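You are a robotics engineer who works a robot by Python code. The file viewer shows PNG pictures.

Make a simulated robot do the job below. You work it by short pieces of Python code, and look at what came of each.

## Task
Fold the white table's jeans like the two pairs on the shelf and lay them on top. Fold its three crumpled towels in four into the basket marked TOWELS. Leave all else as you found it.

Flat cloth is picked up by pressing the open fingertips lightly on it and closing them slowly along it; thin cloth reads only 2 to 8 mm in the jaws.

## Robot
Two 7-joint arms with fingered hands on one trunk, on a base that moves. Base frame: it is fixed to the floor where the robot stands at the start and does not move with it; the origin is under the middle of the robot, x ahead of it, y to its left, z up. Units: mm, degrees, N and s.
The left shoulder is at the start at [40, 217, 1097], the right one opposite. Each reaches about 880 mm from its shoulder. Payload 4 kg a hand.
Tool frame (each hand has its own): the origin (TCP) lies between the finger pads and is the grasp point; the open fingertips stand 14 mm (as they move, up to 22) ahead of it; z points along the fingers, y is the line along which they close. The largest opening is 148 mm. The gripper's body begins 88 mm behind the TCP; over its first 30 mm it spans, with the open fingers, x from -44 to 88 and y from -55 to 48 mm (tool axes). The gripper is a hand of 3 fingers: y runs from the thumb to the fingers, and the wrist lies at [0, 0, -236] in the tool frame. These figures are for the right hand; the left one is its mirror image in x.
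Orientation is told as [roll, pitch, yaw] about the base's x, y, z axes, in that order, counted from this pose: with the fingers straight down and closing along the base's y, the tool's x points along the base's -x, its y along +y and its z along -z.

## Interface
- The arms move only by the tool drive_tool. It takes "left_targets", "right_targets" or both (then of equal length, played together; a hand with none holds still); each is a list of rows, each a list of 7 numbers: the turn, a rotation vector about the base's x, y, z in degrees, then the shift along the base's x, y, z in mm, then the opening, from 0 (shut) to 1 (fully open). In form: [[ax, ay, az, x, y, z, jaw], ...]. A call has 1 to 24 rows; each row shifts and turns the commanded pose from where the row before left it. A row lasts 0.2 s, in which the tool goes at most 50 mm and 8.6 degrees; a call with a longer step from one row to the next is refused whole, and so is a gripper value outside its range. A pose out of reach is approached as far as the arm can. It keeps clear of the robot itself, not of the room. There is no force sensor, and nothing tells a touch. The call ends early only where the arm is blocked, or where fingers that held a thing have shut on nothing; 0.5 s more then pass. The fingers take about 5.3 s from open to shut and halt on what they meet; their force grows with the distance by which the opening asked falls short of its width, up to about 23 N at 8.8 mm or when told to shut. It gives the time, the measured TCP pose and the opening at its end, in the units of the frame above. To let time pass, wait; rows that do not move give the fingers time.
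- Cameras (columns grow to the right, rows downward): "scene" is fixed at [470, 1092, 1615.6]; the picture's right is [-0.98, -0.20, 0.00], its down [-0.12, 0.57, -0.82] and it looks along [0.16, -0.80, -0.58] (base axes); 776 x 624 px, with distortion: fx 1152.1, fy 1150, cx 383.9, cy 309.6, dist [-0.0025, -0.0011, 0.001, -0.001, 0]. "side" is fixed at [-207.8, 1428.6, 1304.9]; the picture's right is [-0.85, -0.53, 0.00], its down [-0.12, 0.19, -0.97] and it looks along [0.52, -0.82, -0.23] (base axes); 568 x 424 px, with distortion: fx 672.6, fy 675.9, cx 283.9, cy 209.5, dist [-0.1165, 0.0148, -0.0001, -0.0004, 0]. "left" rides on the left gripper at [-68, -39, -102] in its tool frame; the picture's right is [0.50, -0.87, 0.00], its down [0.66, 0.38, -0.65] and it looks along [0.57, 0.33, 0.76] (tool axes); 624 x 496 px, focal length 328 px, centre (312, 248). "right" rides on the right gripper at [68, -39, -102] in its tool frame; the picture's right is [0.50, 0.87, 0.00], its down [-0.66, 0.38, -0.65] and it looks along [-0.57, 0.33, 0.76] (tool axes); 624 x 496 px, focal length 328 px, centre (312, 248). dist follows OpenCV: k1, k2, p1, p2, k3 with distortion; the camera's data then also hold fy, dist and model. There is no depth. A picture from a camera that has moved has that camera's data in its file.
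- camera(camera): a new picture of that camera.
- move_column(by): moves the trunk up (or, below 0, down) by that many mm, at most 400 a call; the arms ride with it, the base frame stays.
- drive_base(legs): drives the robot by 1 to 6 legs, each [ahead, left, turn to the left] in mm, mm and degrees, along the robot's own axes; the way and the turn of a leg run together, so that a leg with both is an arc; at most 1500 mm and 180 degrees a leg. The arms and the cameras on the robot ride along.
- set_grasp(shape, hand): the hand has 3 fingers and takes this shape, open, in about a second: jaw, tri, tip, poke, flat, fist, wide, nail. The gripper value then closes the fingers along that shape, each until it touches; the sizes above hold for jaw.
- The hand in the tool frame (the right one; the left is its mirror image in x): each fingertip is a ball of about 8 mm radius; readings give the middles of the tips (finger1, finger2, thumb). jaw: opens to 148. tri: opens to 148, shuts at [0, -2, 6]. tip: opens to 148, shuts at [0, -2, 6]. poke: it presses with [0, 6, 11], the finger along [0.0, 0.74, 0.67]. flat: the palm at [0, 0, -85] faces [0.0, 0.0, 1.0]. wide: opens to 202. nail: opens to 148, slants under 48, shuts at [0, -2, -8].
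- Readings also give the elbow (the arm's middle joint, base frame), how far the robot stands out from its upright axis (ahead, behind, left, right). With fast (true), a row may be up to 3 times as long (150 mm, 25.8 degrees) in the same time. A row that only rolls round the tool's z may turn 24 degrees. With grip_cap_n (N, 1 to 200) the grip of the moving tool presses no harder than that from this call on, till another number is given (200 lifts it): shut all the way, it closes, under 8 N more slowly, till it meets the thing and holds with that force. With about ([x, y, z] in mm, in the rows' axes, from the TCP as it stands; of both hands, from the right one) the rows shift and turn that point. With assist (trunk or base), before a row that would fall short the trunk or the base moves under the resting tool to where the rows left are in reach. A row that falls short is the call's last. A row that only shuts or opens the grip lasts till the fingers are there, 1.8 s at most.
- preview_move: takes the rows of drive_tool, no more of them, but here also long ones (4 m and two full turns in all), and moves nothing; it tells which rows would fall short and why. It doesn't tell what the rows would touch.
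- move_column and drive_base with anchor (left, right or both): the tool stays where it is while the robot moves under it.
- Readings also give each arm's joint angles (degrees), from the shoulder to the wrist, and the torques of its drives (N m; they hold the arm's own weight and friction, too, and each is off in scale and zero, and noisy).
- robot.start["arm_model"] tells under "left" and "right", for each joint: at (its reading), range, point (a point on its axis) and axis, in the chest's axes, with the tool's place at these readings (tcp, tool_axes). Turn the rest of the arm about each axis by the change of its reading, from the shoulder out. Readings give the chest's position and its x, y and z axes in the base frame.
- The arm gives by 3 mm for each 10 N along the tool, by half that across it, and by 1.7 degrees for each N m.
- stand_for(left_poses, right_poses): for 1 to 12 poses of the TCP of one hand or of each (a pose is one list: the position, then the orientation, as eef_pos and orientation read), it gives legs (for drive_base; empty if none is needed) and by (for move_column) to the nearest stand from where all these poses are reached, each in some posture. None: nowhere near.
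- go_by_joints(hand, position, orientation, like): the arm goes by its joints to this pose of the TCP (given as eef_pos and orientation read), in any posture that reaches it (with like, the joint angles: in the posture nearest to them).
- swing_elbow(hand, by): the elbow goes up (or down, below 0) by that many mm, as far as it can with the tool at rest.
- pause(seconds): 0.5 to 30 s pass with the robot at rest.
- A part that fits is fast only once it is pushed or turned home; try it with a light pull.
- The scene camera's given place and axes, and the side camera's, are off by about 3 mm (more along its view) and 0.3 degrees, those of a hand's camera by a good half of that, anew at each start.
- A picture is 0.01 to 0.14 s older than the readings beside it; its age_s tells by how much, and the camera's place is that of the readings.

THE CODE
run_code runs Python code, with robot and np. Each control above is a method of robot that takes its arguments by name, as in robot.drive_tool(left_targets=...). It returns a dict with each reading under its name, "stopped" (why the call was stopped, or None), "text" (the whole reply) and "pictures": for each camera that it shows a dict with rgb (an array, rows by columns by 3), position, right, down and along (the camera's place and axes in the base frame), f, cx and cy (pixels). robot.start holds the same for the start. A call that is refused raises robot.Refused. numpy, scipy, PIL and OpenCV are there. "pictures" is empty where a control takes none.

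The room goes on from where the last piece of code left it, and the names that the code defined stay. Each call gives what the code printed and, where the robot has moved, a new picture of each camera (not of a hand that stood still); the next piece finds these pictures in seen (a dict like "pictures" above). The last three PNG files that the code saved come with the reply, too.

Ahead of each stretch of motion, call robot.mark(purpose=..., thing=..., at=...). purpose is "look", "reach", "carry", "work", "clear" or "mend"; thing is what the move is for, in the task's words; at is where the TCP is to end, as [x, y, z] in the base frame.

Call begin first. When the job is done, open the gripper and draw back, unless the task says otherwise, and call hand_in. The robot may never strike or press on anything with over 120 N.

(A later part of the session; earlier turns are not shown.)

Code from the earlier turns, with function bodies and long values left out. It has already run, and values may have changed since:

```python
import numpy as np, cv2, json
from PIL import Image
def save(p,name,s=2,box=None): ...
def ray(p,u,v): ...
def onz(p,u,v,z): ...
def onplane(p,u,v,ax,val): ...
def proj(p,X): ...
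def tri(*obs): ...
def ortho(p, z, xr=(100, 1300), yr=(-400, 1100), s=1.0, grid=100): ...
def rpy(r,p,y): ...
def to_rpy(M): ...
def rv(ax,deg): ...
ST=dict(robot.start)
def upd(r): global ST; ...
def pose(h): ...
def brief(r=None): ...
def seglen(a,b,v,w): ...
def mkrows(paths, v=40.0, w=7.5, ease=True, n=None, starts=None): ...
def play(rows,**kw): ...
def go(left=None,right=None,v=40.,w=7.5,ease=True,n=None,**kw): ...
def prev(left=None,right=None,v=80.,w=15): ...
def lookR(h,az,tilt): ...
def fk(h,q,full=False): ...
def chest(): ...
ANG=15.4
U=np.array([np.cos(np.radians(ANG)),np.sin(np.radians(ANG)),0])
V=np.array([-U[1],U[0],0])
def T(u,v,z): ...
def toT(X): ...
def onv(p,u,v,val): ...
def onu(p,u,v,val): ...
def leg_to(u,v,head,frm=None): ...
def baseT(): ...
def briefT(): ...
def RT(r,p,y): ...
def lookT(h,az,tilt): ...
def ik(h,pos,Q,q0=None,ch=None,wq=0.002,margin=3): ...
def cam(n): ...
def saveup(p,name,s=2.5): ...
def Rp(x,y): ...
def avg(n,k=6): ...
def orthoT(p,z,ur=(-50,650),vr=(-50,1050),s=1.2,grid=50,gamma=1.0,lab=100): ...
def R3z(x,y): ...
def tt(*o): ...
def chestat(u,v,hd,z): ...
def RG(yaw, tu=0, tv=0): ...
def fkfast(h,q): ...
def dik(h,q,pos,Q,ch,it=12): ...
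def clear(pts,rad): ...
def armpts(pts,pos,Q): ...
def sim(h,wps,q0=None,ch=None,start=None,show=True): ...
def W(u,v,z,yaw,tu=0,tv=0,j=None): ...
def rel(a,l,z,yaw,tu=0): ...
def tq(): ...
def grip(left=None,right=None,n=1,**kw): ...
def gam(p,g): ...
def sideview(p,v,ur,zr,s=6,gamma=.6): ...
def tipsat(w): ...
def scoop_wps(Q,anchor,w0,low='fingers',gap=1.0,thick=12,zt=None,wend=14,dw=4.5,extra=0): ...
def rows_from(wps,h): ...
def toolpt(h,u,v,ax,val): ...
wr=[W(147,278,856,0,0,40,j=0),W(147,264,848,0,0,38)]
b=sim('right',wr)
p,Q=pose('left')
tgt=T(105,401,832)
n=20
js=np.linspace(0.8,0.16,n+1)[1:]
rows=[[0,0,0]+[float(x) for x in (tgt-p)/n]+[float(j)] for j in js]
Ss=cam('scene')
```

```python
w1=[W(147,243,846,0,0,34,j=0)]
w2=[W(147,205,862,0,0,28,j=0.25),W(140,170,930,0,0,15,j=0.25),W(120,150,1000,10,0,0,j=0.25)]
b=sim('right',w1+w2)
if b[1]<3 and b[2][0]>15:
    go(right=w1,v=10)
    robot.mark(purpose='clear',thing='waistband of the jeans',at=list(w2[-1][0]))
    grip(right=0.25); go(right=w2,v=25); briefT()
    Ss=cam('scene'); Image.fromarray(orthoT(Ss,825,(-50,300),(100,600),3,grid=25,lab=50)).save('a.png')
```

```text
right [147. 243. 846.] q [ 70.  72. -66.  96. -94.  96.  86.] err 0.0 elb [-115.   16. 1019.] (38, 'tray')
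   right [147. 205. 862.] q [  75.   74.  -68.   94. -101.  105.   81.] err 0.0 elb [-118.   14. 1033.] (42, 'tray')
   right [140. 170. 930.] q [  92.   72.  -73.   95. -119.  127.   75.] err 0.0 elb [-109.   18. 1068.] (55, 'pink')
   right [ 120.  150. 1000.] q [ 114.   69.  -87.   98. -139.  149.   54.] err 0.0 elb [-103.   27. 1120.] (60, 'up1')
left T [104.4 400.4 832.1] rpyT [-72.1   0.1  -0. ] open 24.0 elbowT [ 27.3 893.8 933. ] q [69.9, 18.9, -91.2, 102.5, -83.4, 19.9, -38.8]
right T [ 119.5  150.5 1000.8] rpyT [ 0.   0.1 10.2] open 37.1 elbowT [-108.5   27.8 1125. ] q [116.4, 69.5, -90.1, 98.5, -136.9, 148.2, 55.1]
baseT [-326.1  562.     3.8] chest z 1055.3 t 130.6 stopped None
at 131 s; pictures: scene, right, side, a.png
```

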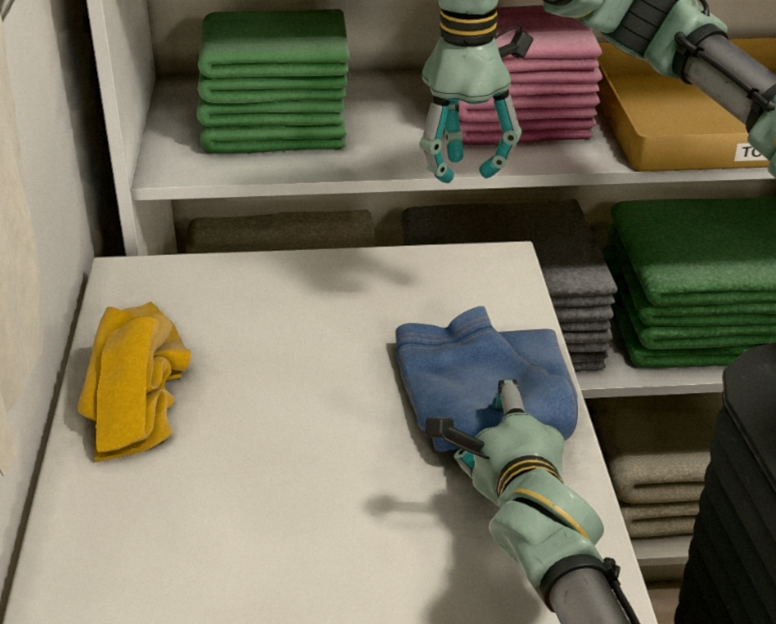

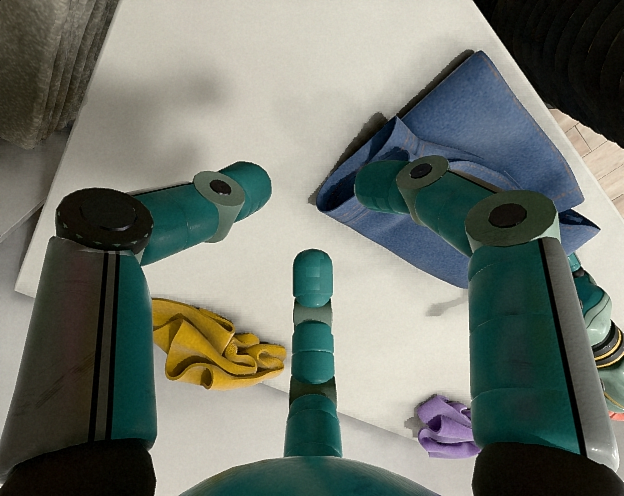

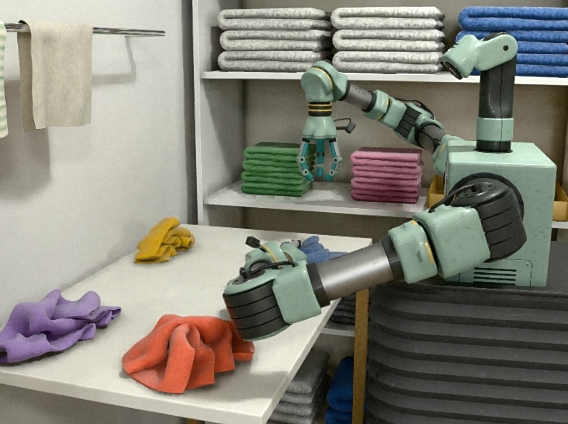

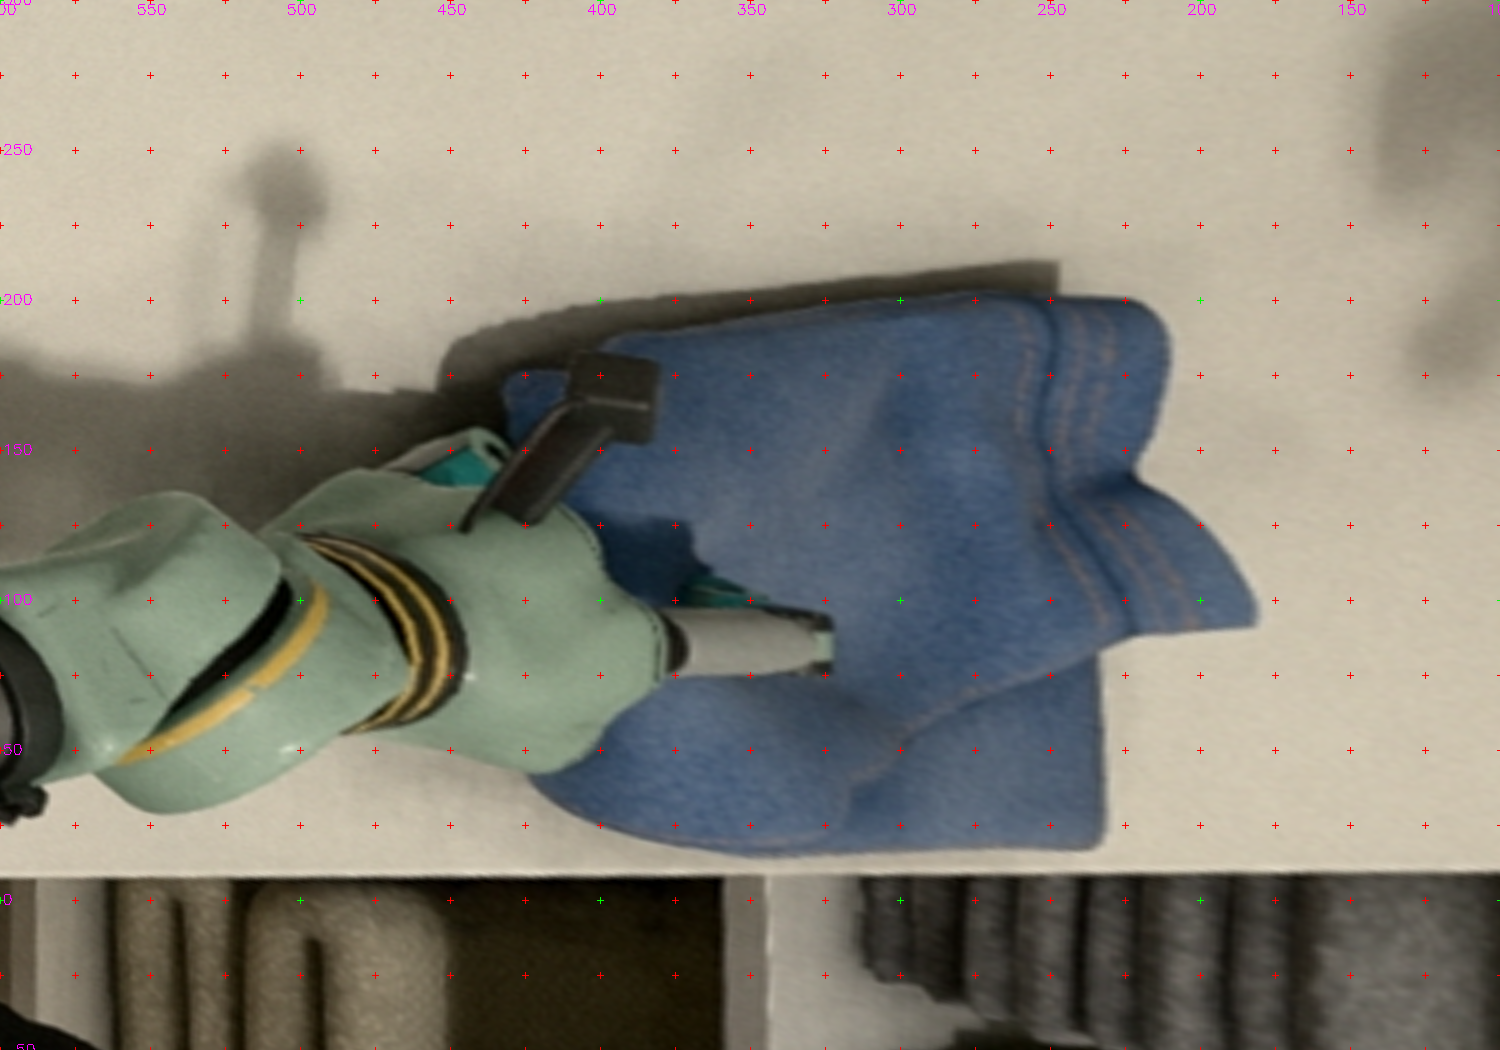

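```python
robot.mark(purpose='carry',thing='folded jeans to the two pairs on the shelf',at=list(T(-715,-110,950)))
wl=[W(105,398,870,0,0,-74,j=0),W(105,385,930,0,0,-80),W(105,370,1000,0,0,-85)]
a=sim('left',wl)
if a[1]<3 and a[2][0]>15:
    go(left=wl,v=20); briefT()
    save(gam(cam('scene'),.7),'a.png',3,(330,100,680,510)); save(gam(cam('right'),.7),'b.png',2)
```

```text
left [105. 398. 870.] q [ 72.  19. -89. 104. -82.  21. -38.] err 0.0 elb [ 31. 894. 948.] (43, 'table')
   left [105. 385. 930.] q [ 73.  18. -84. 105. -80.  19. -35.] err 0.0 elb [ 36. 888. 958.] (75, 'table')
   left [ 105.  370. 1000.] q [ 78.  16. -81. 106. -79.  17. -29.] err 0.0 elb [ 47. 876. 987.] (99, 'table')
left T [ 104.7  369.7 1000.2] rpyT [-84.9   0.2  -0.1] open 24.0 elbowT [ 48.1 878.8 992. ] q [79.0, 16.2, -82.1, 106.6, -81.7, 15.6, -24.9]
right T [ 119.9  150.3 1000.3] rpyT [ 0.1  0.2 10.1] open 37.1 elbowT [-107.3   28.5 1125. ] q [116.4, 69.5, -90.1, 98.5, -136.9, 148.2, 55.2]
baseT [-326.1  562.     3.8] chest z 1055.3 t 134.8 stopped None
at 136 s; pictures: scene, left, side, a.png, b.png
```

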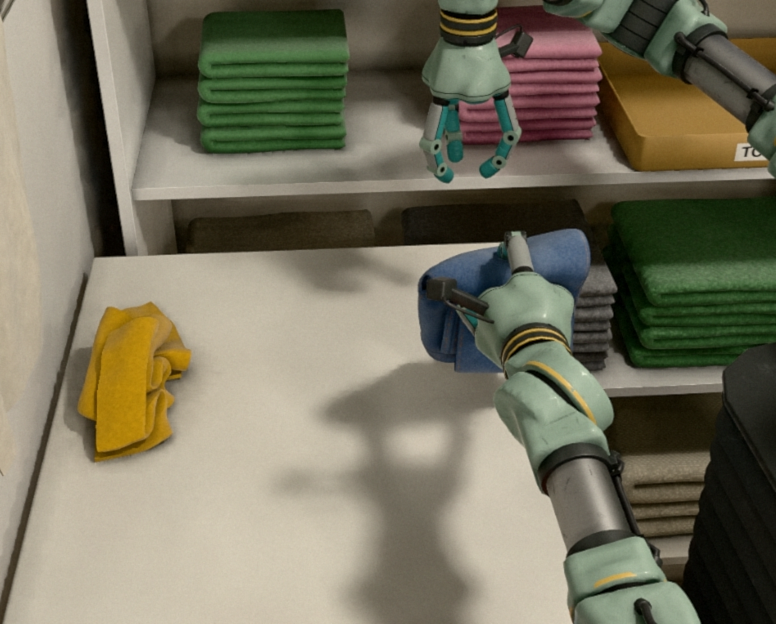

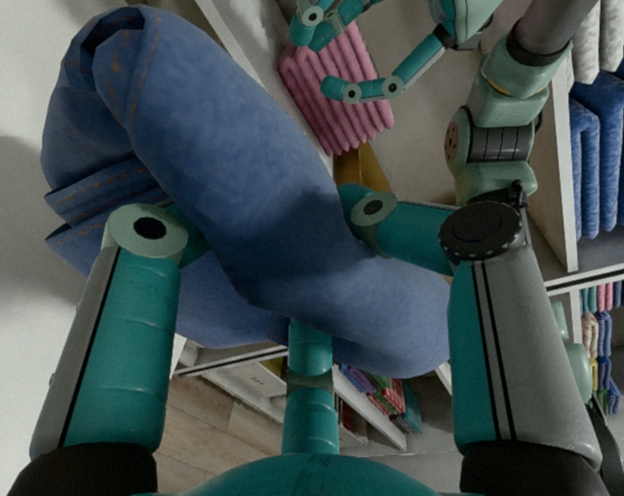

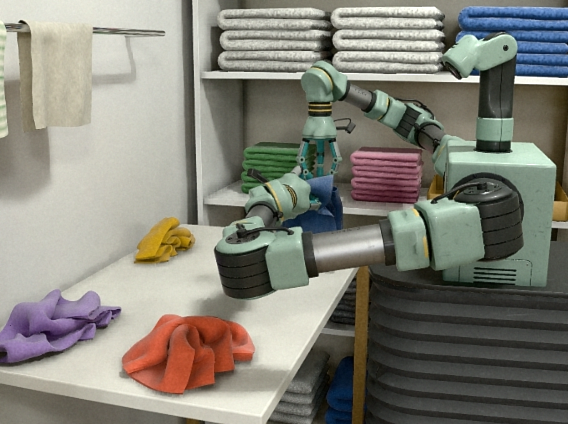

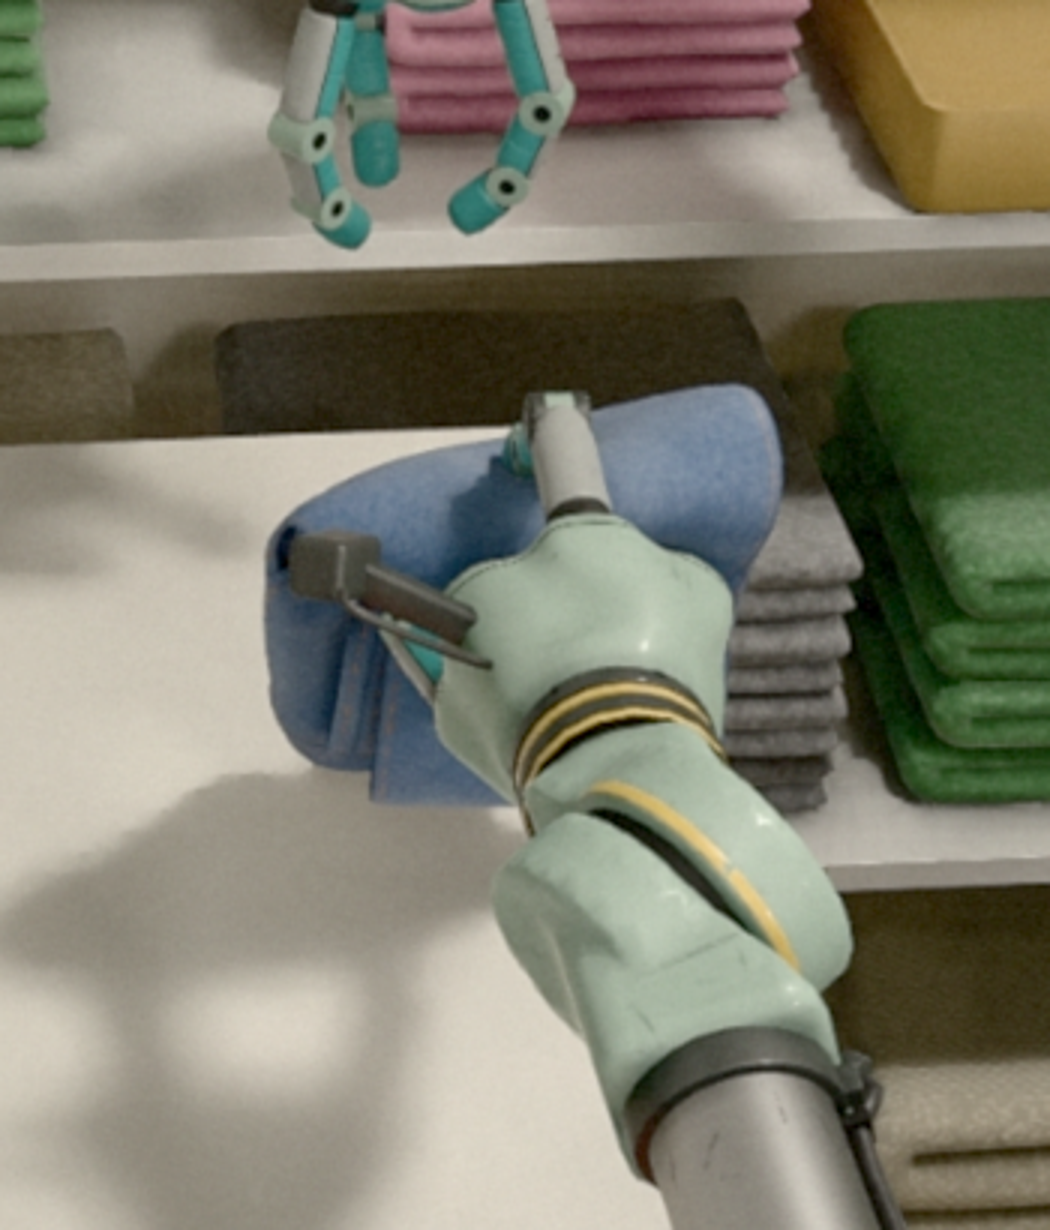

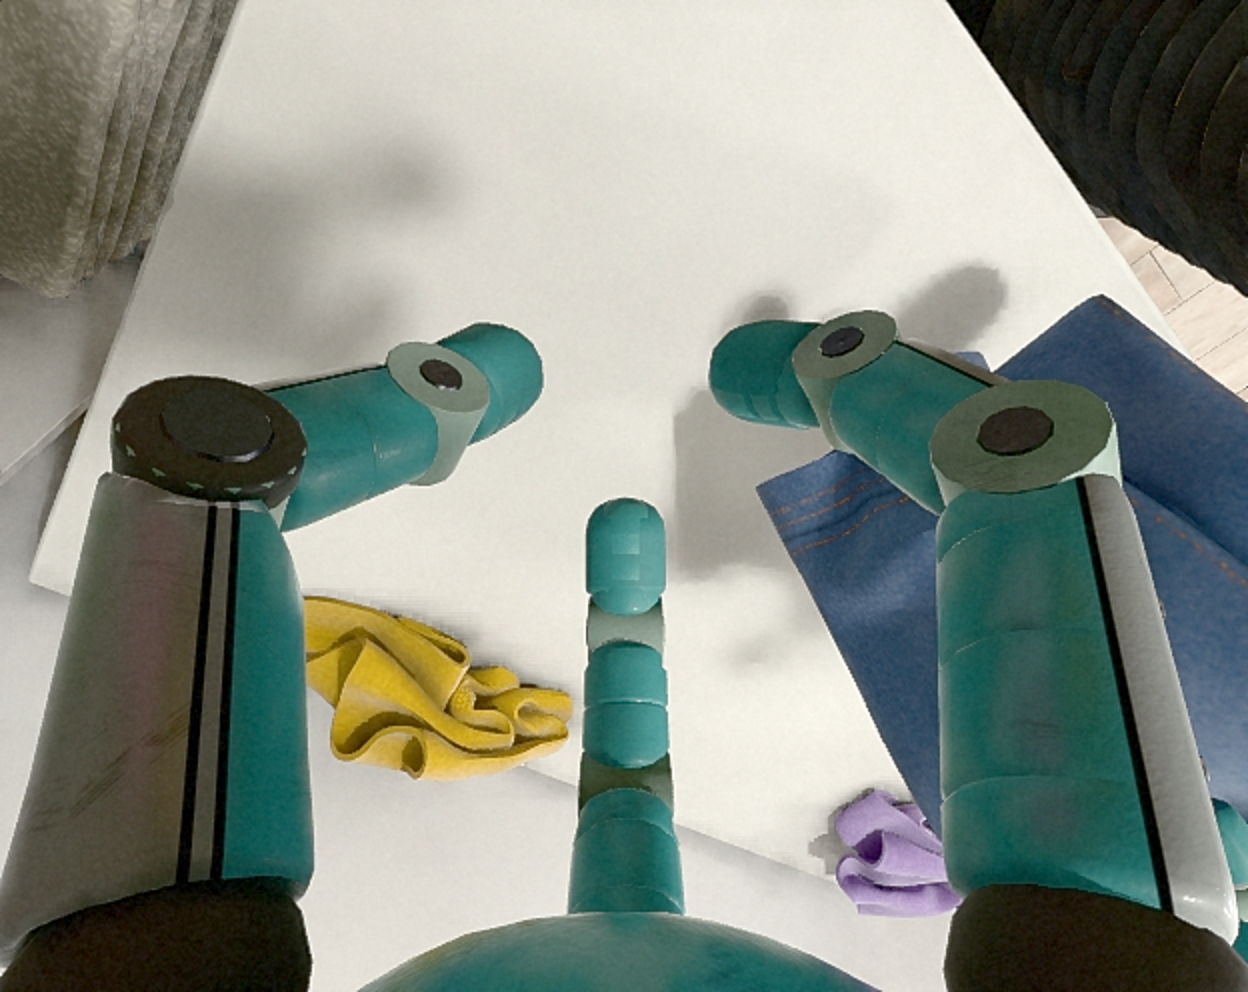

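```python
Ll=avg('left',3);Rr=cam('right');Dd=cam('side');Ss=cam('scene')
save(gam(Ll,.7),'a.png',6,(500,220,624,440)); save(gam(Dd,.7),'b.png',10,(270,160,380,250))
print('foldA outer',tt((Rr,550.5,147.5),(Dd,341,229)))
for vv in (320,335,350): print(vv,toT(onv(Rr,550.5,147.5,vv)),toT(onv(Ss,455,367,vv)),toT(onv(Rr,378,243,vv)))
for n,(u,v) in dict(u1a=(566,272),u1b=(575,270)).items(): print(n,toT(onv(Ll,u,v,-45)))
for z in (875,1229,1247,1270,1300): print(z,proj(Ll,T(-595,-42,z)),proj(Ll,T(-1000,-42,z)),proj(Ll,T(-535,-45,z)))
```

```text
foldA outer (array([ 30.9, 280.6, 894.3]), [2.6, 2.6])
320 [ 21.2 320.  848.3] [142.7 320.  843.6] [199.7 320.  804.8]
335 [ 18.4 335.  831. ] [144.8 335.  855.5] [209.1 335.  784.5]
350 [ 15.7 350.  813.7] [147.  350.  867.3] [218.6 350.  764.3]
u1a [-529.7  -45.  1226.4]
u1b [-530.5  -45.  1242.7]
875 [[414.1 325.8]] [[452.7 388.3]] [[406.4 312.6]]
1229 [[569.7 290.5]] [[576.7 370.4]] [[567.6 273.2]]
1247 [[579.2 288.4]] [[584.  369.4]] [[577.5 270.7]]
1270 [[591.6 285.5]] [[593.4 368. ]] [[590.4 267.6]]
1300 [[608.2 281.8]] [[606.  366.2]] [[607.8 263.3]]
at 137 s; pictures: a.png, b.png
```

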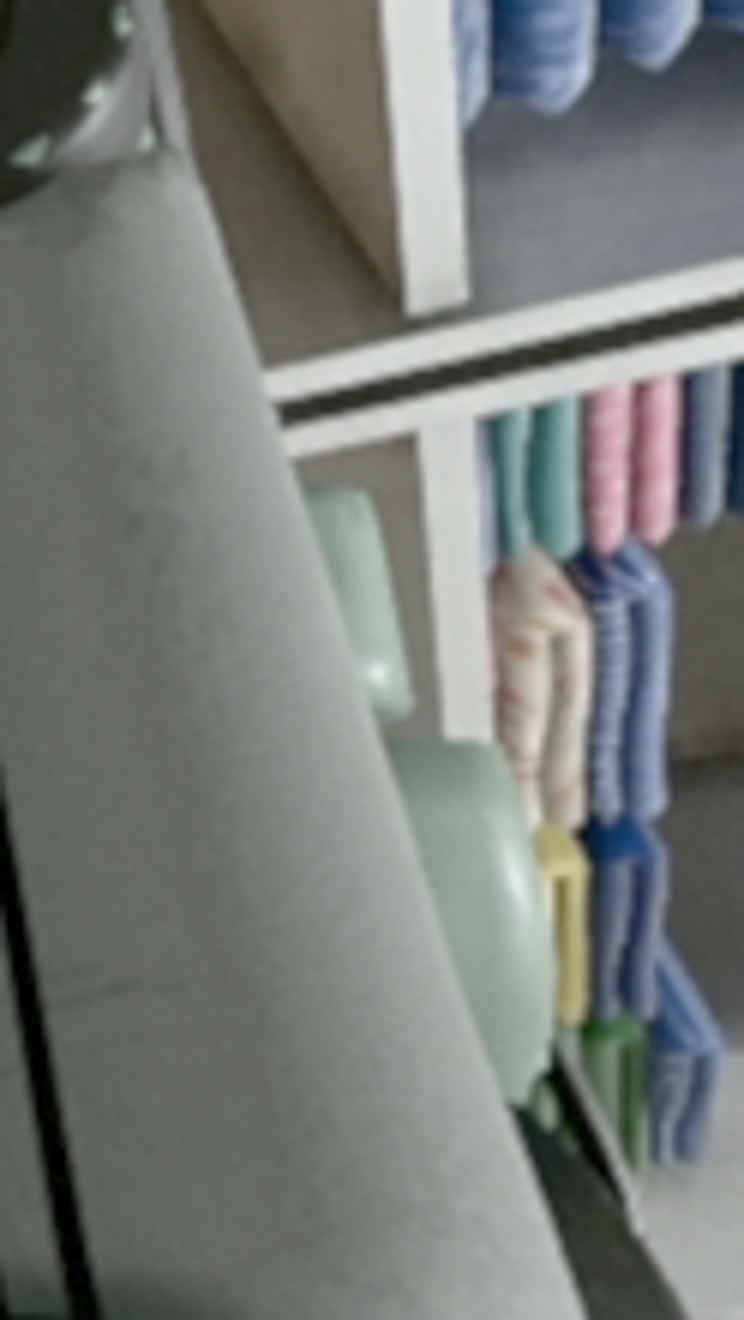

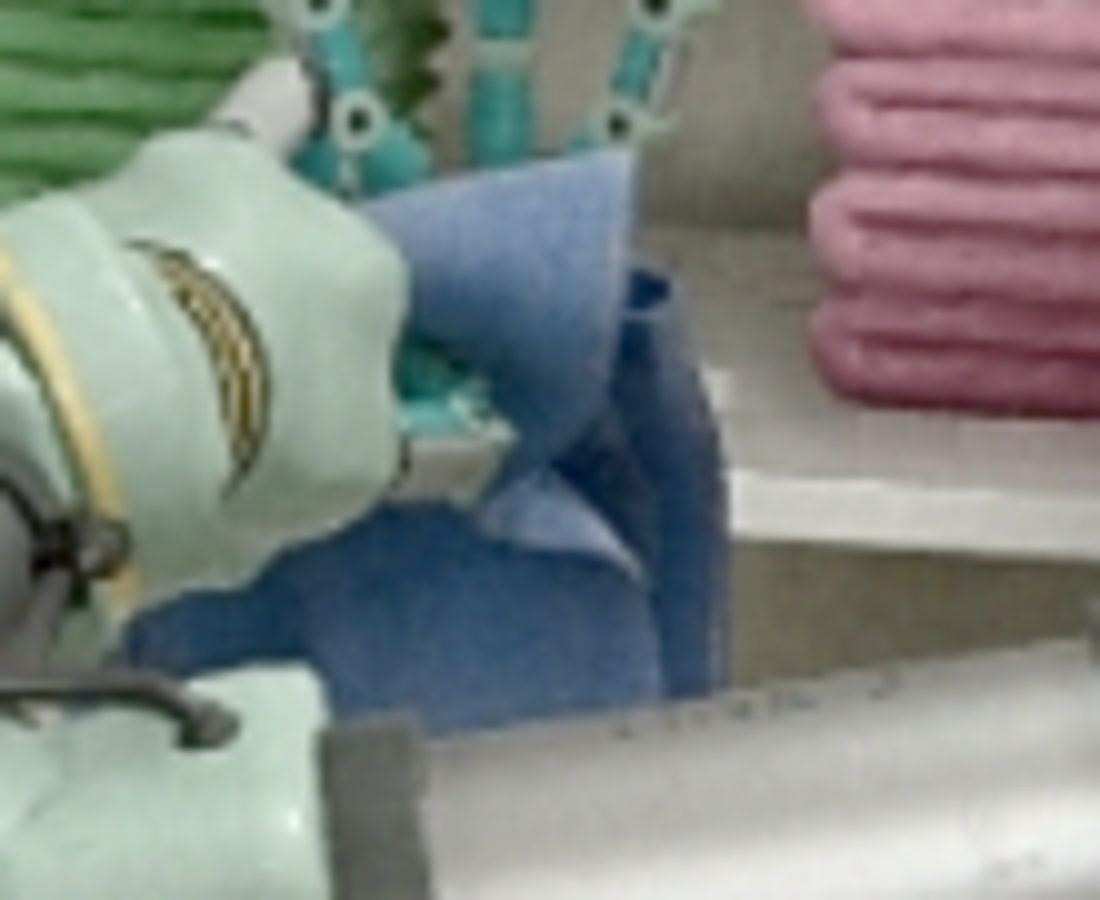

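```python
print('foldA inner',tt((Ll,46,239),(Ss,455,367)))
def relp(a,l,z,M,b=None):
    # M: orientation as in the table frame with the robot at heading 0
    u,v,hd=b if b is not None else baseT(); Z=rv([0,0,1],hd)
    return (T(u,v,z)+Z@(a*U+l*V),Z@M)
FWD=rv([0,0,1],90)@RG(0,0,-85)
wl=[relp(450,-160,1070,rv([0,0,1],45)@RG(0,0,-85))+(0,),relp(520,-99,1110,FWD)+(0,)]
wr=[relp(440,-390,1040,lookT('right',35,8))+(0.5,),relp(460,-340,1070,lookT('right',35,18))+(0.5,)]
ql,_,_=sim('left',wl);qr,_,_=sim('right',wr); prev(left=wl,right=wr)
ch=chestat(-617,560,-90,1056)
PL=[W(-719,-100,1110,0,0,-85),W(-719,-238,1105,0,0,-85),W(-719,-205,1072,0,0,-82),W(-719,-165,1035,0,0,-78),W(-719,-132,990,0,0,-75),W(-719,-114,955,0,0,-72),W(-719,20,960,0,0,-72)]
sim('left',PL,ql,ch); sim('right',[relp(460,-340,1070,lookT('right',35,18),(-620,560,-90))],qr,ch)
```

```text
foldA inner (array([149.5, 361.2, 876.2]), [0.9, 0.9])
   left [ 134.  432. 1070.] q [  81.   19.  -64.  127. -163.   73.   37.] err 105.7 elb [  45.  897. 1012.] (10, 'table')
   left [ 199.  498. 1110.] q [ 155.  -22. -130.  115. -146.   85.  125.] err 114.1 elb [-131.  631. 1347.] (242, 'table')
   right [ 139.  202. 1040.] q [ 113.   65.  -80.   98. -132.  144.   66.] err 0.0 elb [ -82.   41. 1131.] (57, 'up1')
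   right [ 155.  253. 1070.] q [ 108.   61.  -68.  101. -127.  137.   79.] err 0.0 elb [ -63.   53. 1127.] (63, 'up1')
every row is in reach
left fingertips at the last pose, as now bent (base frame): [[598.0, 314.0, 1102.0], [607.0, 288.0, 1101.0], [605.0, 302.0, 1125.0]]
right fingertips at the last pose, as now bent (base frame): [[598.0, 57.0, 1060.0], [639.0, 75.0, 1072.0], [635.0, 31.0, 1060.0]]
   left [-719. -100. 1110.] q [ 137.  -20. -141.   88. -149.   70.  116.] err 0.0 elb [-542.  280. 1291.] (79, 'up2')
   left [-719. -238. 1105.] q [ 115.  -21. -144.   44. -139.   49.   96.] err 0.1 elb [-547.  211. 1178.] (49, 'up2')
   left [-719. -205. 1072.] q [ 120.  -20. -145.   59. -143.   55.  105.] err 0.1 elb [-541.  219. 1205.] (63, 'up2')
   left [-719. -165. 1035.] q [ 123.  -19. -144.   72. -145.   60.  110.] err 0.0 elb [-540.  228. 1223.] (76, 'panel')
   left [-719. -132.  990.] q [ 123.  -20. -144.   80. -148.   65.  115.] err 0.0 elb [-545.  231. 1223.] (81, 'panel')
   left [-719. -114.  955.] q [ 122.  -21. -144.   84. -148.   66.  118.] err 0.0 elb [-548.  228. 1215.] (78, 'mid2')
   left [-719.   20.  960.] q [ 131.  -22. -133.  110. -154.   89.  122.] err 0.1 elb [-559.  264. 1261.] (90, 'mid2')
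   right [-960.  100. 1070.] q [ 107.   61.  -68.   99. -128.  136.   77.] err 0.0 elb [-1141.   336.  1128.] (130, 'up2')
at 137 s; pictures: scene, side
```

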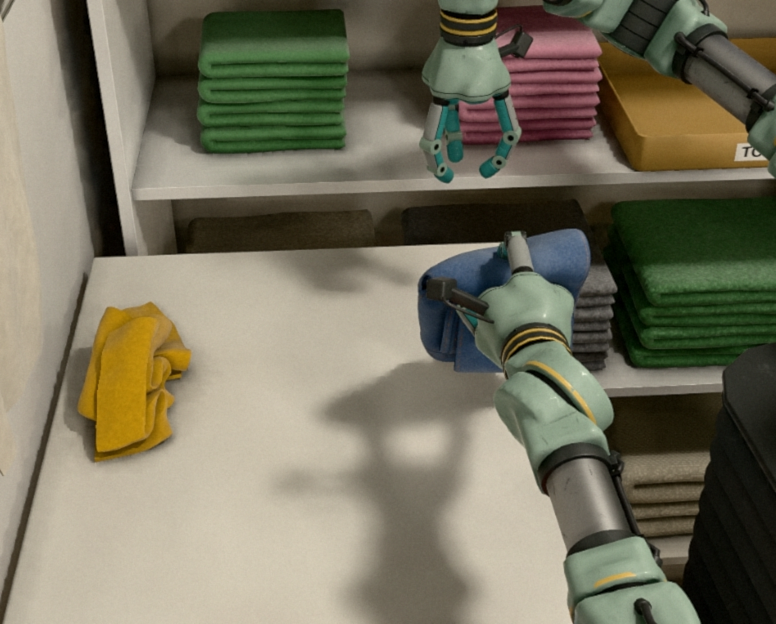

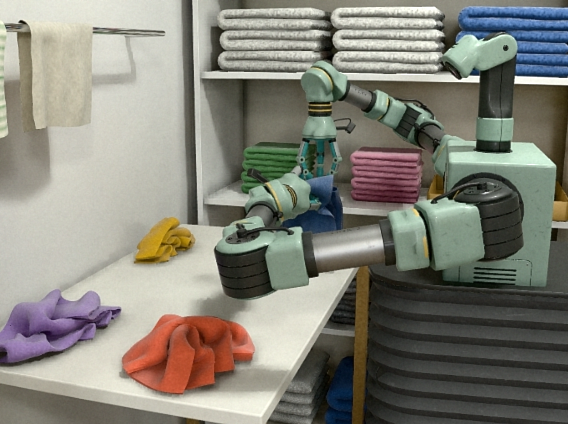

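```python
def yawed(a,t=-85): return rv([0,0,1],a)@RG(0,0,t)
opts={
'A':[relp(520,-150,1060,yawed(25)),relp(600,-60,1100,yawed(60)),relp(640,21,1110,yawed(90))],
'B':[relp(470,-170,1080,yawed(5,-100)),relp(560,-90,1110,yawed(45,-98)),relp(620,21,1110,yawed(90,-88))],
'C':[relp(520,-120,1080,yawed(15,-75)),relp(600,0,1110,yawed(50,-70)),relp(640,60,1110,yawed(90,-75))],
}
for k,wl in opts.items():
    print(k); ql,_,_=sim('left',wl)
    for bu,bv in [(-740,600)]:
        sim('left',PL,ql,chestat(bu+3,bv,-90,1056))
```

```text
A
   left [ 203.  447. 1060.] q [  74.   21.  -65.  114. -149.   42.   27.] err 0.2 elb [ 35. 905. 973.] (104, 'table')
   left [ 277.  542. 1100.] q [ 102.   29.  -85.  112. -163.   63.   57.] err 75.2 elb [  17.  950. 1129.] (82, 'table')
   left [ 311.  625. 1110.] q [ 144.   -6. -146.  111. -163.   73.  126.] err 73.6 elb [ -65.  738. 1336.] (268, 'table')
   left [-719. -100. 1110.] q [ 136.   -4. -146.   96. -163.   66.  121.] err 3.6 elb [-565.  294. 1301.] (79, 'up2')
   left [-719. -238. 1105.] q [ 116.   -7. -146.   52. -150.   41.  107.] err 0.4 elb [-582.  231. 1195.] (49, 'up2')
   left [-719. -205. 1072.] q [ 120.   -5. -146.   66. -156.   49.  112.] err 0.0 elb [-571.  238. 1216.] (63, 'up2')
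   left [-719. -165. 1035.] q [ 122.   -4. -146.   79. -158.   55.  116.] err 0.0 elb [-564.  245. 1232.] (76, 'panel')
   left [-719. -132.  990.] q [ 122.   -4. -146.   88. -162.   61.  119.] err 0.0 elb [-562.  243. 1229.] (81, 'panel')
   left [-719. -114.  955.] q [ 120.   -4. -146.   91. -163.   64.  120.] err 1.1 elb [-563.  239. 1220.] (78, 'mid2')
   left [-719.   20.  960.] q [ 134.  -11. -146.  120. -163.   80.  132.] err 14.3 elb [-610.  294. 1288.] (90, 'mid2')
B
   left [ 154.  424. 1080.] q [ 72.  21. -69. 107. -77.  10. -29.] err 0.0 elb [ 31. 906. 960.] (91, 'table')
   left [ 239.  509. 1110.] q [ 111.   24. -112.  120.   -0.  -62.  -40.] err 0.1 elb [  18.  923. 1169.] (186, 'table')
   left [ 291.  624. 1110.] q [ 114.   16. -107.  116.   58. -113.  -34.] err 0.0 elb [  25.  875. 1197.] (224, 'table')
   left [-719. -100. 1110.] q [ 113.   14. -109.   96.   49.  -90.  -50.] err 0.0 elb [-462.  228. 1188.] (79, 'up2')
   left [-719. -238. 1105.] q [ 106.    2. -112.   52.   40.  -53.  -71.] err 0.2 elb [-539.  209. 1146.] (49, 'up2')
   left [-719. -205. 1072.] q [ 106.    6. -112.   66.   42.  -63.  -65.] err 0.0 elb [-510.  210. 1147.] (63, 'up2')
   left [-719. -165. 1035.] q [ 105.   10. -111.   79.   46.  -73.  -59.] err 0.0 elb [-488.  210. 1145.] (76, 'panel')
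   left [-719. -132.  990.] q [ 103.   12. -112.   88.   47.  -80.  -53.] err 0.0 elb [-476.  208. 1131.] (81, 'panel')
   left [-719. -114.  955.] q [ 101.   12. -113.   91.   48.  -83.  -51.] err 0.0 elb [-472.  207. 1118.] (78, 'mid2')
   left [-719.   20.  960.] q [ 103.   14. -110.  121.   65. -118.  -26.] err 0.0 elb [-460.  211. 1132.] (90, 'mid2')
C
   left [ 201.  477. 1080.] q [101.  29. -90. 105. -90.  20.   1.] err 0.1 elb [  18.  949. 1124.] (155, 'table')
   left [ 273.  602. 1110.] q [ 110.   36.  -91.  112. -139.   49.   47.] err 0.1 elb [ -18.  987. 1164.] (263, 'table')
   left [ 309.  664. 1110.] q [ 131.   18. -122.  112. -163.   82.   89.] err 0.2 elb [ -28.  882. 1280.] (281, 'table')
   left [-719. -100. 1110.] q [ 136.   -4. -146.   96. -163.   66.  121.] err 3.6 elb [-565.  294. 1301.] (79, 'up2')
   left [-719. -238. 1105.] q [ 116.   -7. -146.   52. -150.   41.  107.] err 0.4 elb [-582.  231. 1195.] (49, 'up2')
   left [-719. -205. 1072.] q [ 120.   -5. -146.   66. -156.   49.  112.] err 0.0 elb [-571.  238. 1216.] (63, 'up2')
   left [-719. -165. 1035.] q [ 122.   -4. -146.   79. -158.   55.  116.] err 0.0 elb [-564.  245. 1232.] (76, 'panel')
   left [-719. -132.  990.] q [ 122.   -4. -146.   88. -162.   61.  119.] err 0.0 elb [-562.  243. 1229.] (81, 'panel')
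   left [-719. -114.  955.] q [ 120.   -4. -146.   91. -163.   64.  120.] err 1.1 elb [-563.  239. 1220.] (78, 'mid2')
   left [-719.   20.  960.] q [ 134.  -11. -146.  120. -163.   80.  132.] err 14.3 elb [-610.  294. 1288.] (90, 'mid2')
at 137 s; pictures: none, as the robot has not moved
```

```python
wl=[relp(440,-200,1075,yawed(-4,-106))+(0,),relp(500,-150,1100,yawed(20,-104))+(0,)]
wr=[relp(430,-420,1030,lookT('right',38,5))+(0.5,),relp(440,-400,1060,lookT('right',35,10))+(0.5,)]
a=sim('left',wl);b=sim('right',wr); prev(left=wl,right=wr)
if a[1]<3 and b[1]<3 and b[2][0]>15:
    go(left=wl,right=wr,v=25,w=6); briefT()
```

```text
left [ 126.  392. 1075.] q [ 59.  11. -56. 102. -67.  26. -57.] err 0.0 elb [ 18. 844. 886.] (17, 'table')
   left [ 183.  445. 1100.] q [ 93.  25. -97. 114. -39. -32. -36.] err 0.0 elb [  36.  927. 1072.] (42, 'table')
   right [ 131.  171. 1030.] q [ 116.   67.  -86.   97. -134.  146.   57.] err 0.0 elb [ -96.   33. 1132.] (54, 'up1')
   right [ 139.  192. 1060.] q [ 116.   65.  -81.   96. -132.  146.   63.] err 0.0 elb [ -89.   39. 1139.] (53, 'up1')
every row is in reach
left fingertips at the last pose, as now bent (base frame): [[611.0, 251.0, 1093.0], [591.0, 233.0, 1092.0], [598.0, 246.0, 1116.0]]
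right fingertips at the last pose, as now bent (base frame): [[598.0, -7.0, 1052.0], [640.0, 12.0, 1059.0], [636.0, -34.0, 1052.0]]
left T [ 182.4  446.1 1100. ] rpyT [-103.8   -0.3   23.8] open 24.3 elbowT [  35.2  930.  1075. ] q [93.7, 24.7, -96.6, 114.6, -36.9, -32.1, -37.6]
right T [ 140.4  192.3 1059.3] rpyT [ 4.8 -8.7  8.8] open 73.6 elbowT [ -95.8   39.9 1145. ] q [119.5, 65.8, -84.1, 96.4, -129.4, 143.2, 64.2]
baseT [-326.1  562.     3.8] chest z 1054.9 t 139.0 stopped None
at 139 s; pictures: scene, right, left, side
```

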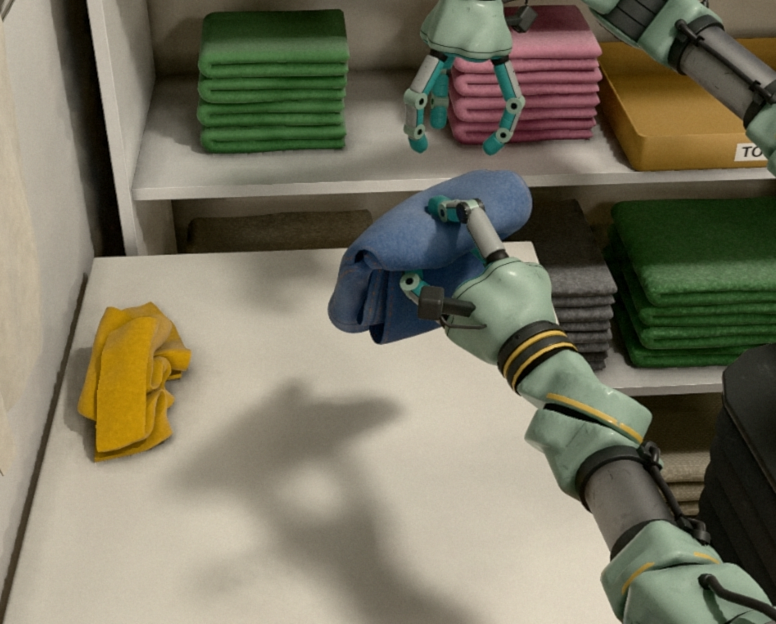

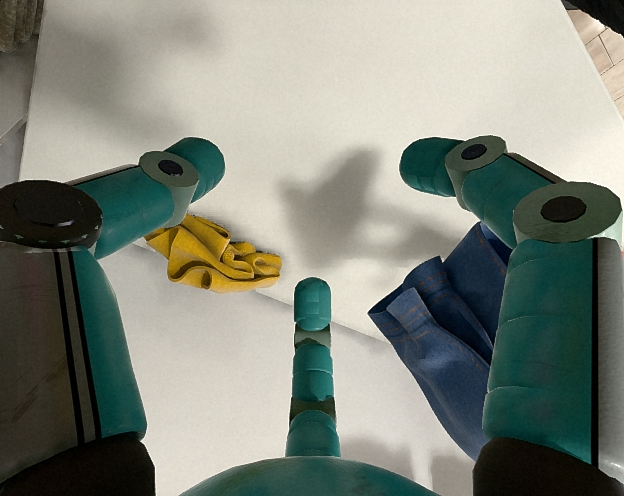

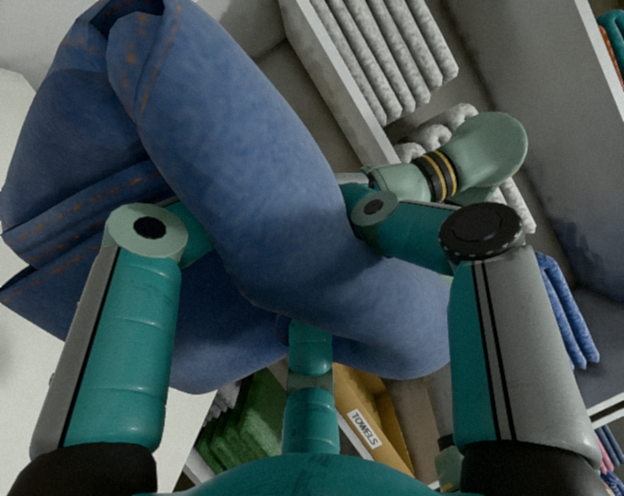

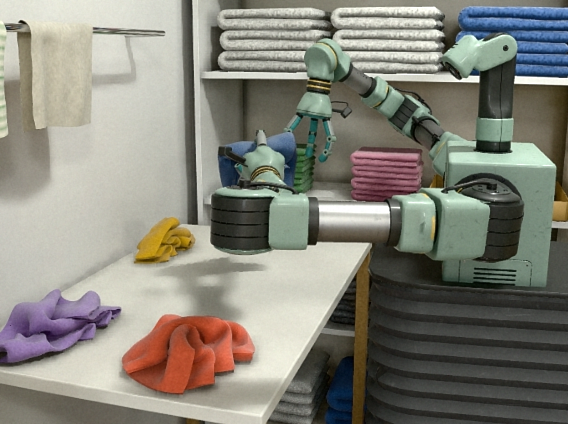

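```python
wl=[relp(560,-70,1110,yawed(55,-96))+(0,),relp(600,21,1112,yawed(90,-86))+(0,)]
wr=[relp(450,-330,1070,lookT('right',33,15))+(0.5,),relp(450,-250,1070,lookT('right',30,20))+(0.5,)]
a=sim('left',wl);b=sim('right',wr); prev(left=wl,right=wr)
if a[1]<3 and b[1]<3 and min(a[2][0],b[2][0])>15:
    go(left=wl,right=wr,v=25,w=6); briefT(); print(ST['stands out'])
    def basestate(u,v,hd): X=T(u,v,0); return [X[0],X[1],ANG+hd]
    l1=leg_to(-640,770,ANG-15); l2=leg_to(-738,760,ANG-90,basestate(-640,770,-15)); print(l1,l2)
    r=upd(robot.drive_base(legs=[l1,l2])); briefT()
    saveup(gam(cam('right'),.7),'a.png',2)
```

```text
left [ 237.  529. 1110.] q [ 107.   24. -104.  125.   17.  -77.  -49.] err 0.1 elb [  24.  922. 1153.] (193, 'table')
   left [ 271.  623. 1112.] q [ 110.   18.  -98.  119.   63. -121.  -37.] err 0.0 elb [  33.  883. 1172.] (233, 'table')
   right [ 145.  263. 1070.] q [ 112.   60.  -73.  102. -125.  137.   83.] err 0.0 elb [ -62.   57. 1141.] (53, 'up1')
   right [ 139.  342. 1070.] q [ 106.   53.  -64.  111. -125.  133.  104.] err 0.0 elb [ -24.   87. 1135.] (73, 'up1')
every row is in reach
left fingertips at the last pose, as now bent (base frame): [[634.0, 453.0, 1105.0], [644.0, 429.0, 1104.0], [641.0, 442.0, 1128.0]]
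right fingertips at the last pose, as now bent (base frame): [[542.0, 145.0, 1057.0], [612.0, 167.0, 1080.0], [600.0, 94.0, 1057.0]]
left T [ 271.9  622.3 1112.4] rpyT [-86.2   0.   93.8] open 24.3 elbowT [  32.9  884.  1172. ] q [109.4, 17.2, -97.2, 119.9, 63.7, -123.2, -36.3]
right T [ 139.4  341.2 1070.8] rpyT [ 10.3 -17.4   2.4] open 73.6 elbowT [ -28.    86.5 1138. ] q [106.9, 53.9, -63.8, 112.1, -124.4, 133.0, 104.3]
baseT [-326.1  562.     3.8] chest z 1055.6 t 146.9 stopped None
[620.0, 280.0, 360.0, 570.0]
[-334.2259519247823, 177.19908879699844, -18.80000000000001] [-55.61125989143805, -90.13496786464457, -75.0]
left T [-707.2  161.1 1111.9] rpyT [-86.1   0.    2. ] open 24.3 elbowT [-438.8  391.6 1172. ] q [109.4, 17.2, -97.2, 119.8, 63.9, -123.4, -36.2]
right T [-983.4  303.1 1070.7] rpyT [ 10.2 -17.3 -89.5] open 73.6 elbowT [-1233.2   478.7  1138. ] q [106.8, 53.7, -63.8, 112.2, -124.5, 133.0, 104.4]
baseT [-747.1  757.2  -88.1] chest z 1055.6 t 152.9 stopped None
at 153 s; pictures: scene, right, left, side, a.png
```

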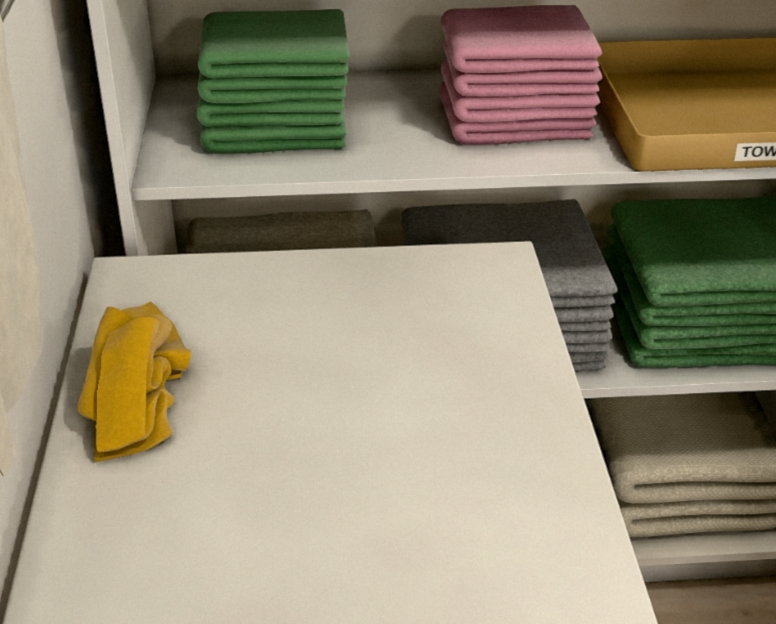

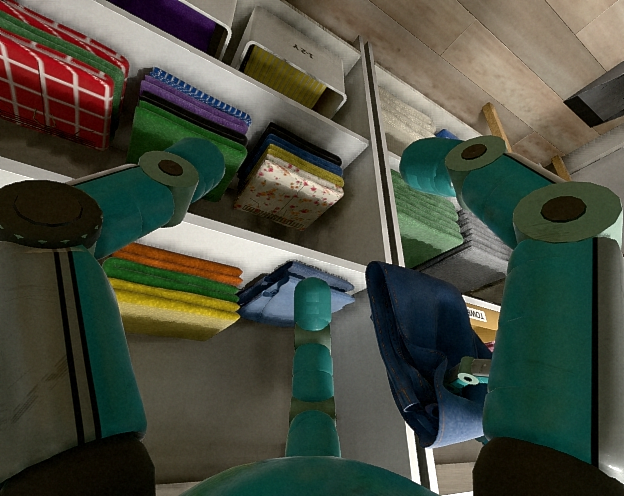

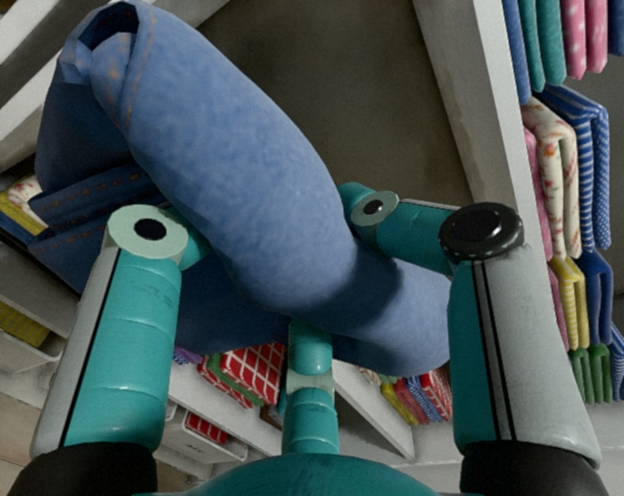

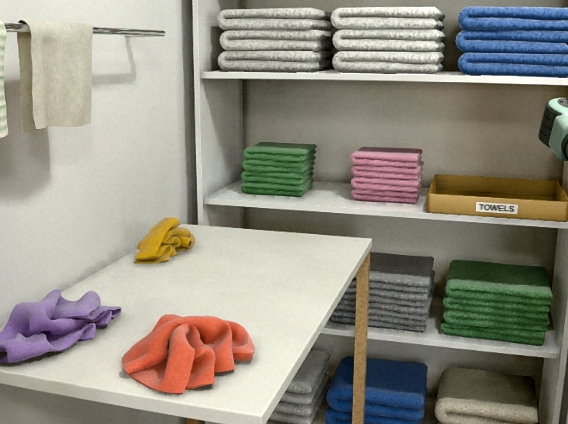

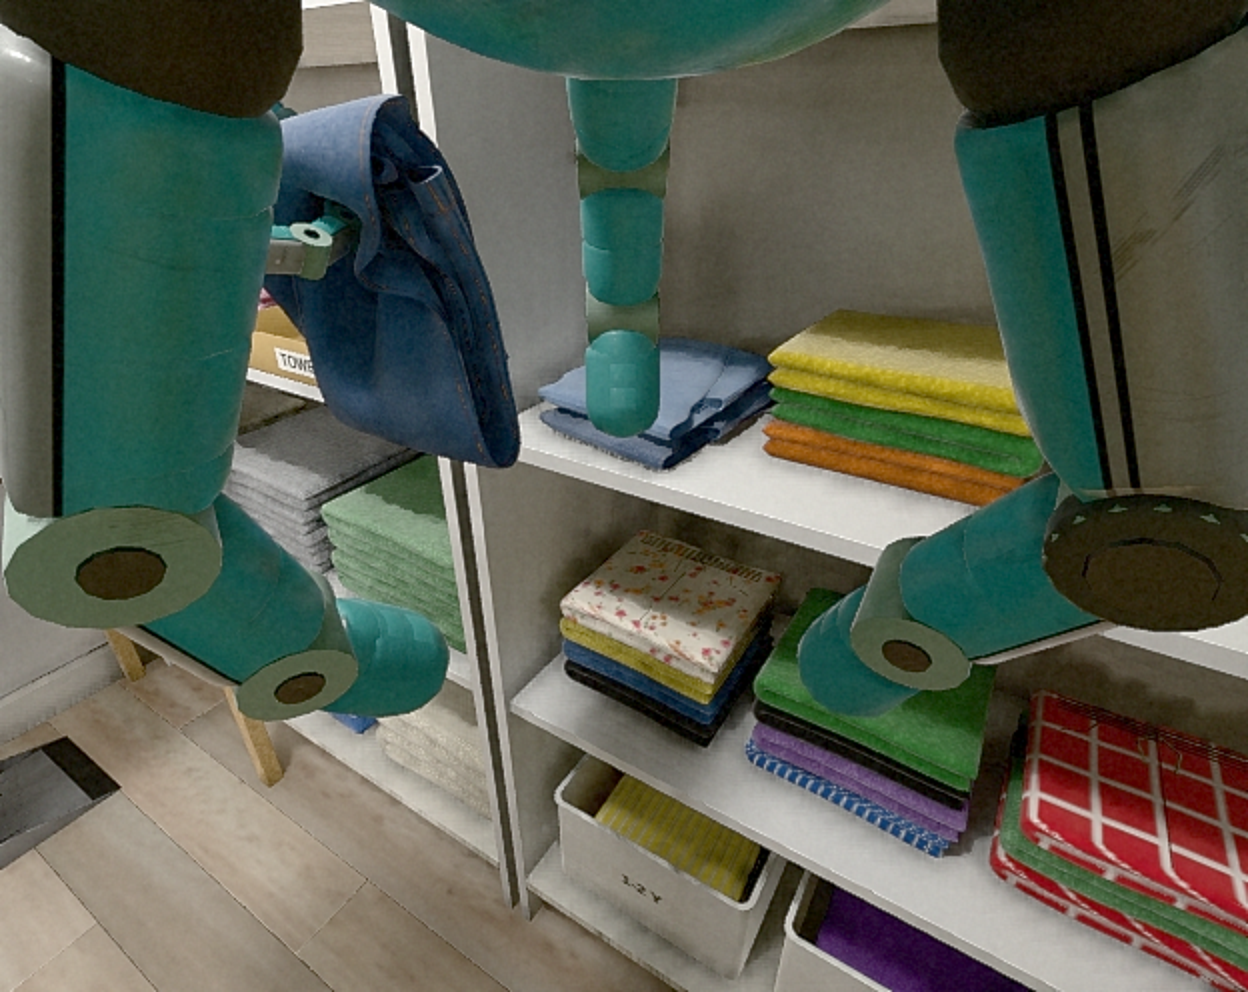

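```python
R5=cam('right'); print('bottom',toT(onu(R5,371,262,-792)),toT(onu(R5,371,262,-785)),'top',toT(onu(R5,428,447,-785)))
r=upd(robot.drive_base(legs=[leg_to(-742,600,ANG-90)])); briefT()
R6=cam('right')
def draw(p,pts,col=(255,0,0),closed=True,im=None):
    im=np.ascontiguousarray(p['rgb'].copy()) if im is None else im
    uv=proj(p,np.array([T(*x) for x in pts]))
    cv2.polylines(im,[(uv*16).astype(np.int32)],closed,col,1,cv2.LINE_AA,4); return im
im=draw(gam(R6,.7),[(-622,-68,915),(-806,-68,915),(-806,-292,925),(-622,-292,925)])
im=draw(R6,[(-592,-42,1229),(-592,-42,875),(-1000,-42,875)],(0,255,0),False,im)
saveup({'rgb':im},'a.png',2.5)
```

```text
bottom [-792.   130.8  960. ] [-785.   123.3  955. ] top [-785.   171.2 1151. ]
left T [-718.6    4.1 1112.6] rpyT [-86.1  -0.1   0.4] open 24.3 elbowT [-443.   225.7 1172. ] q [109.4, 17.1, -97.2, 119.9, 64.0, -123.5, -36.1]
right T [-990.8  153.6 1071.1] rpyT [ 10.3 -17.4 -91.2] open 73.6 elbowT [-1235.1   336.1  1138. ] q [106.9, 53.8, -63.7, 112.2, -124.4, 133.0, 104.4]
baseT [-739.4  602.2  -89.4] chest z 1055.7 t 157.0 stopped None
at 158 s; pictures: scene, right, left, side, a.png
```

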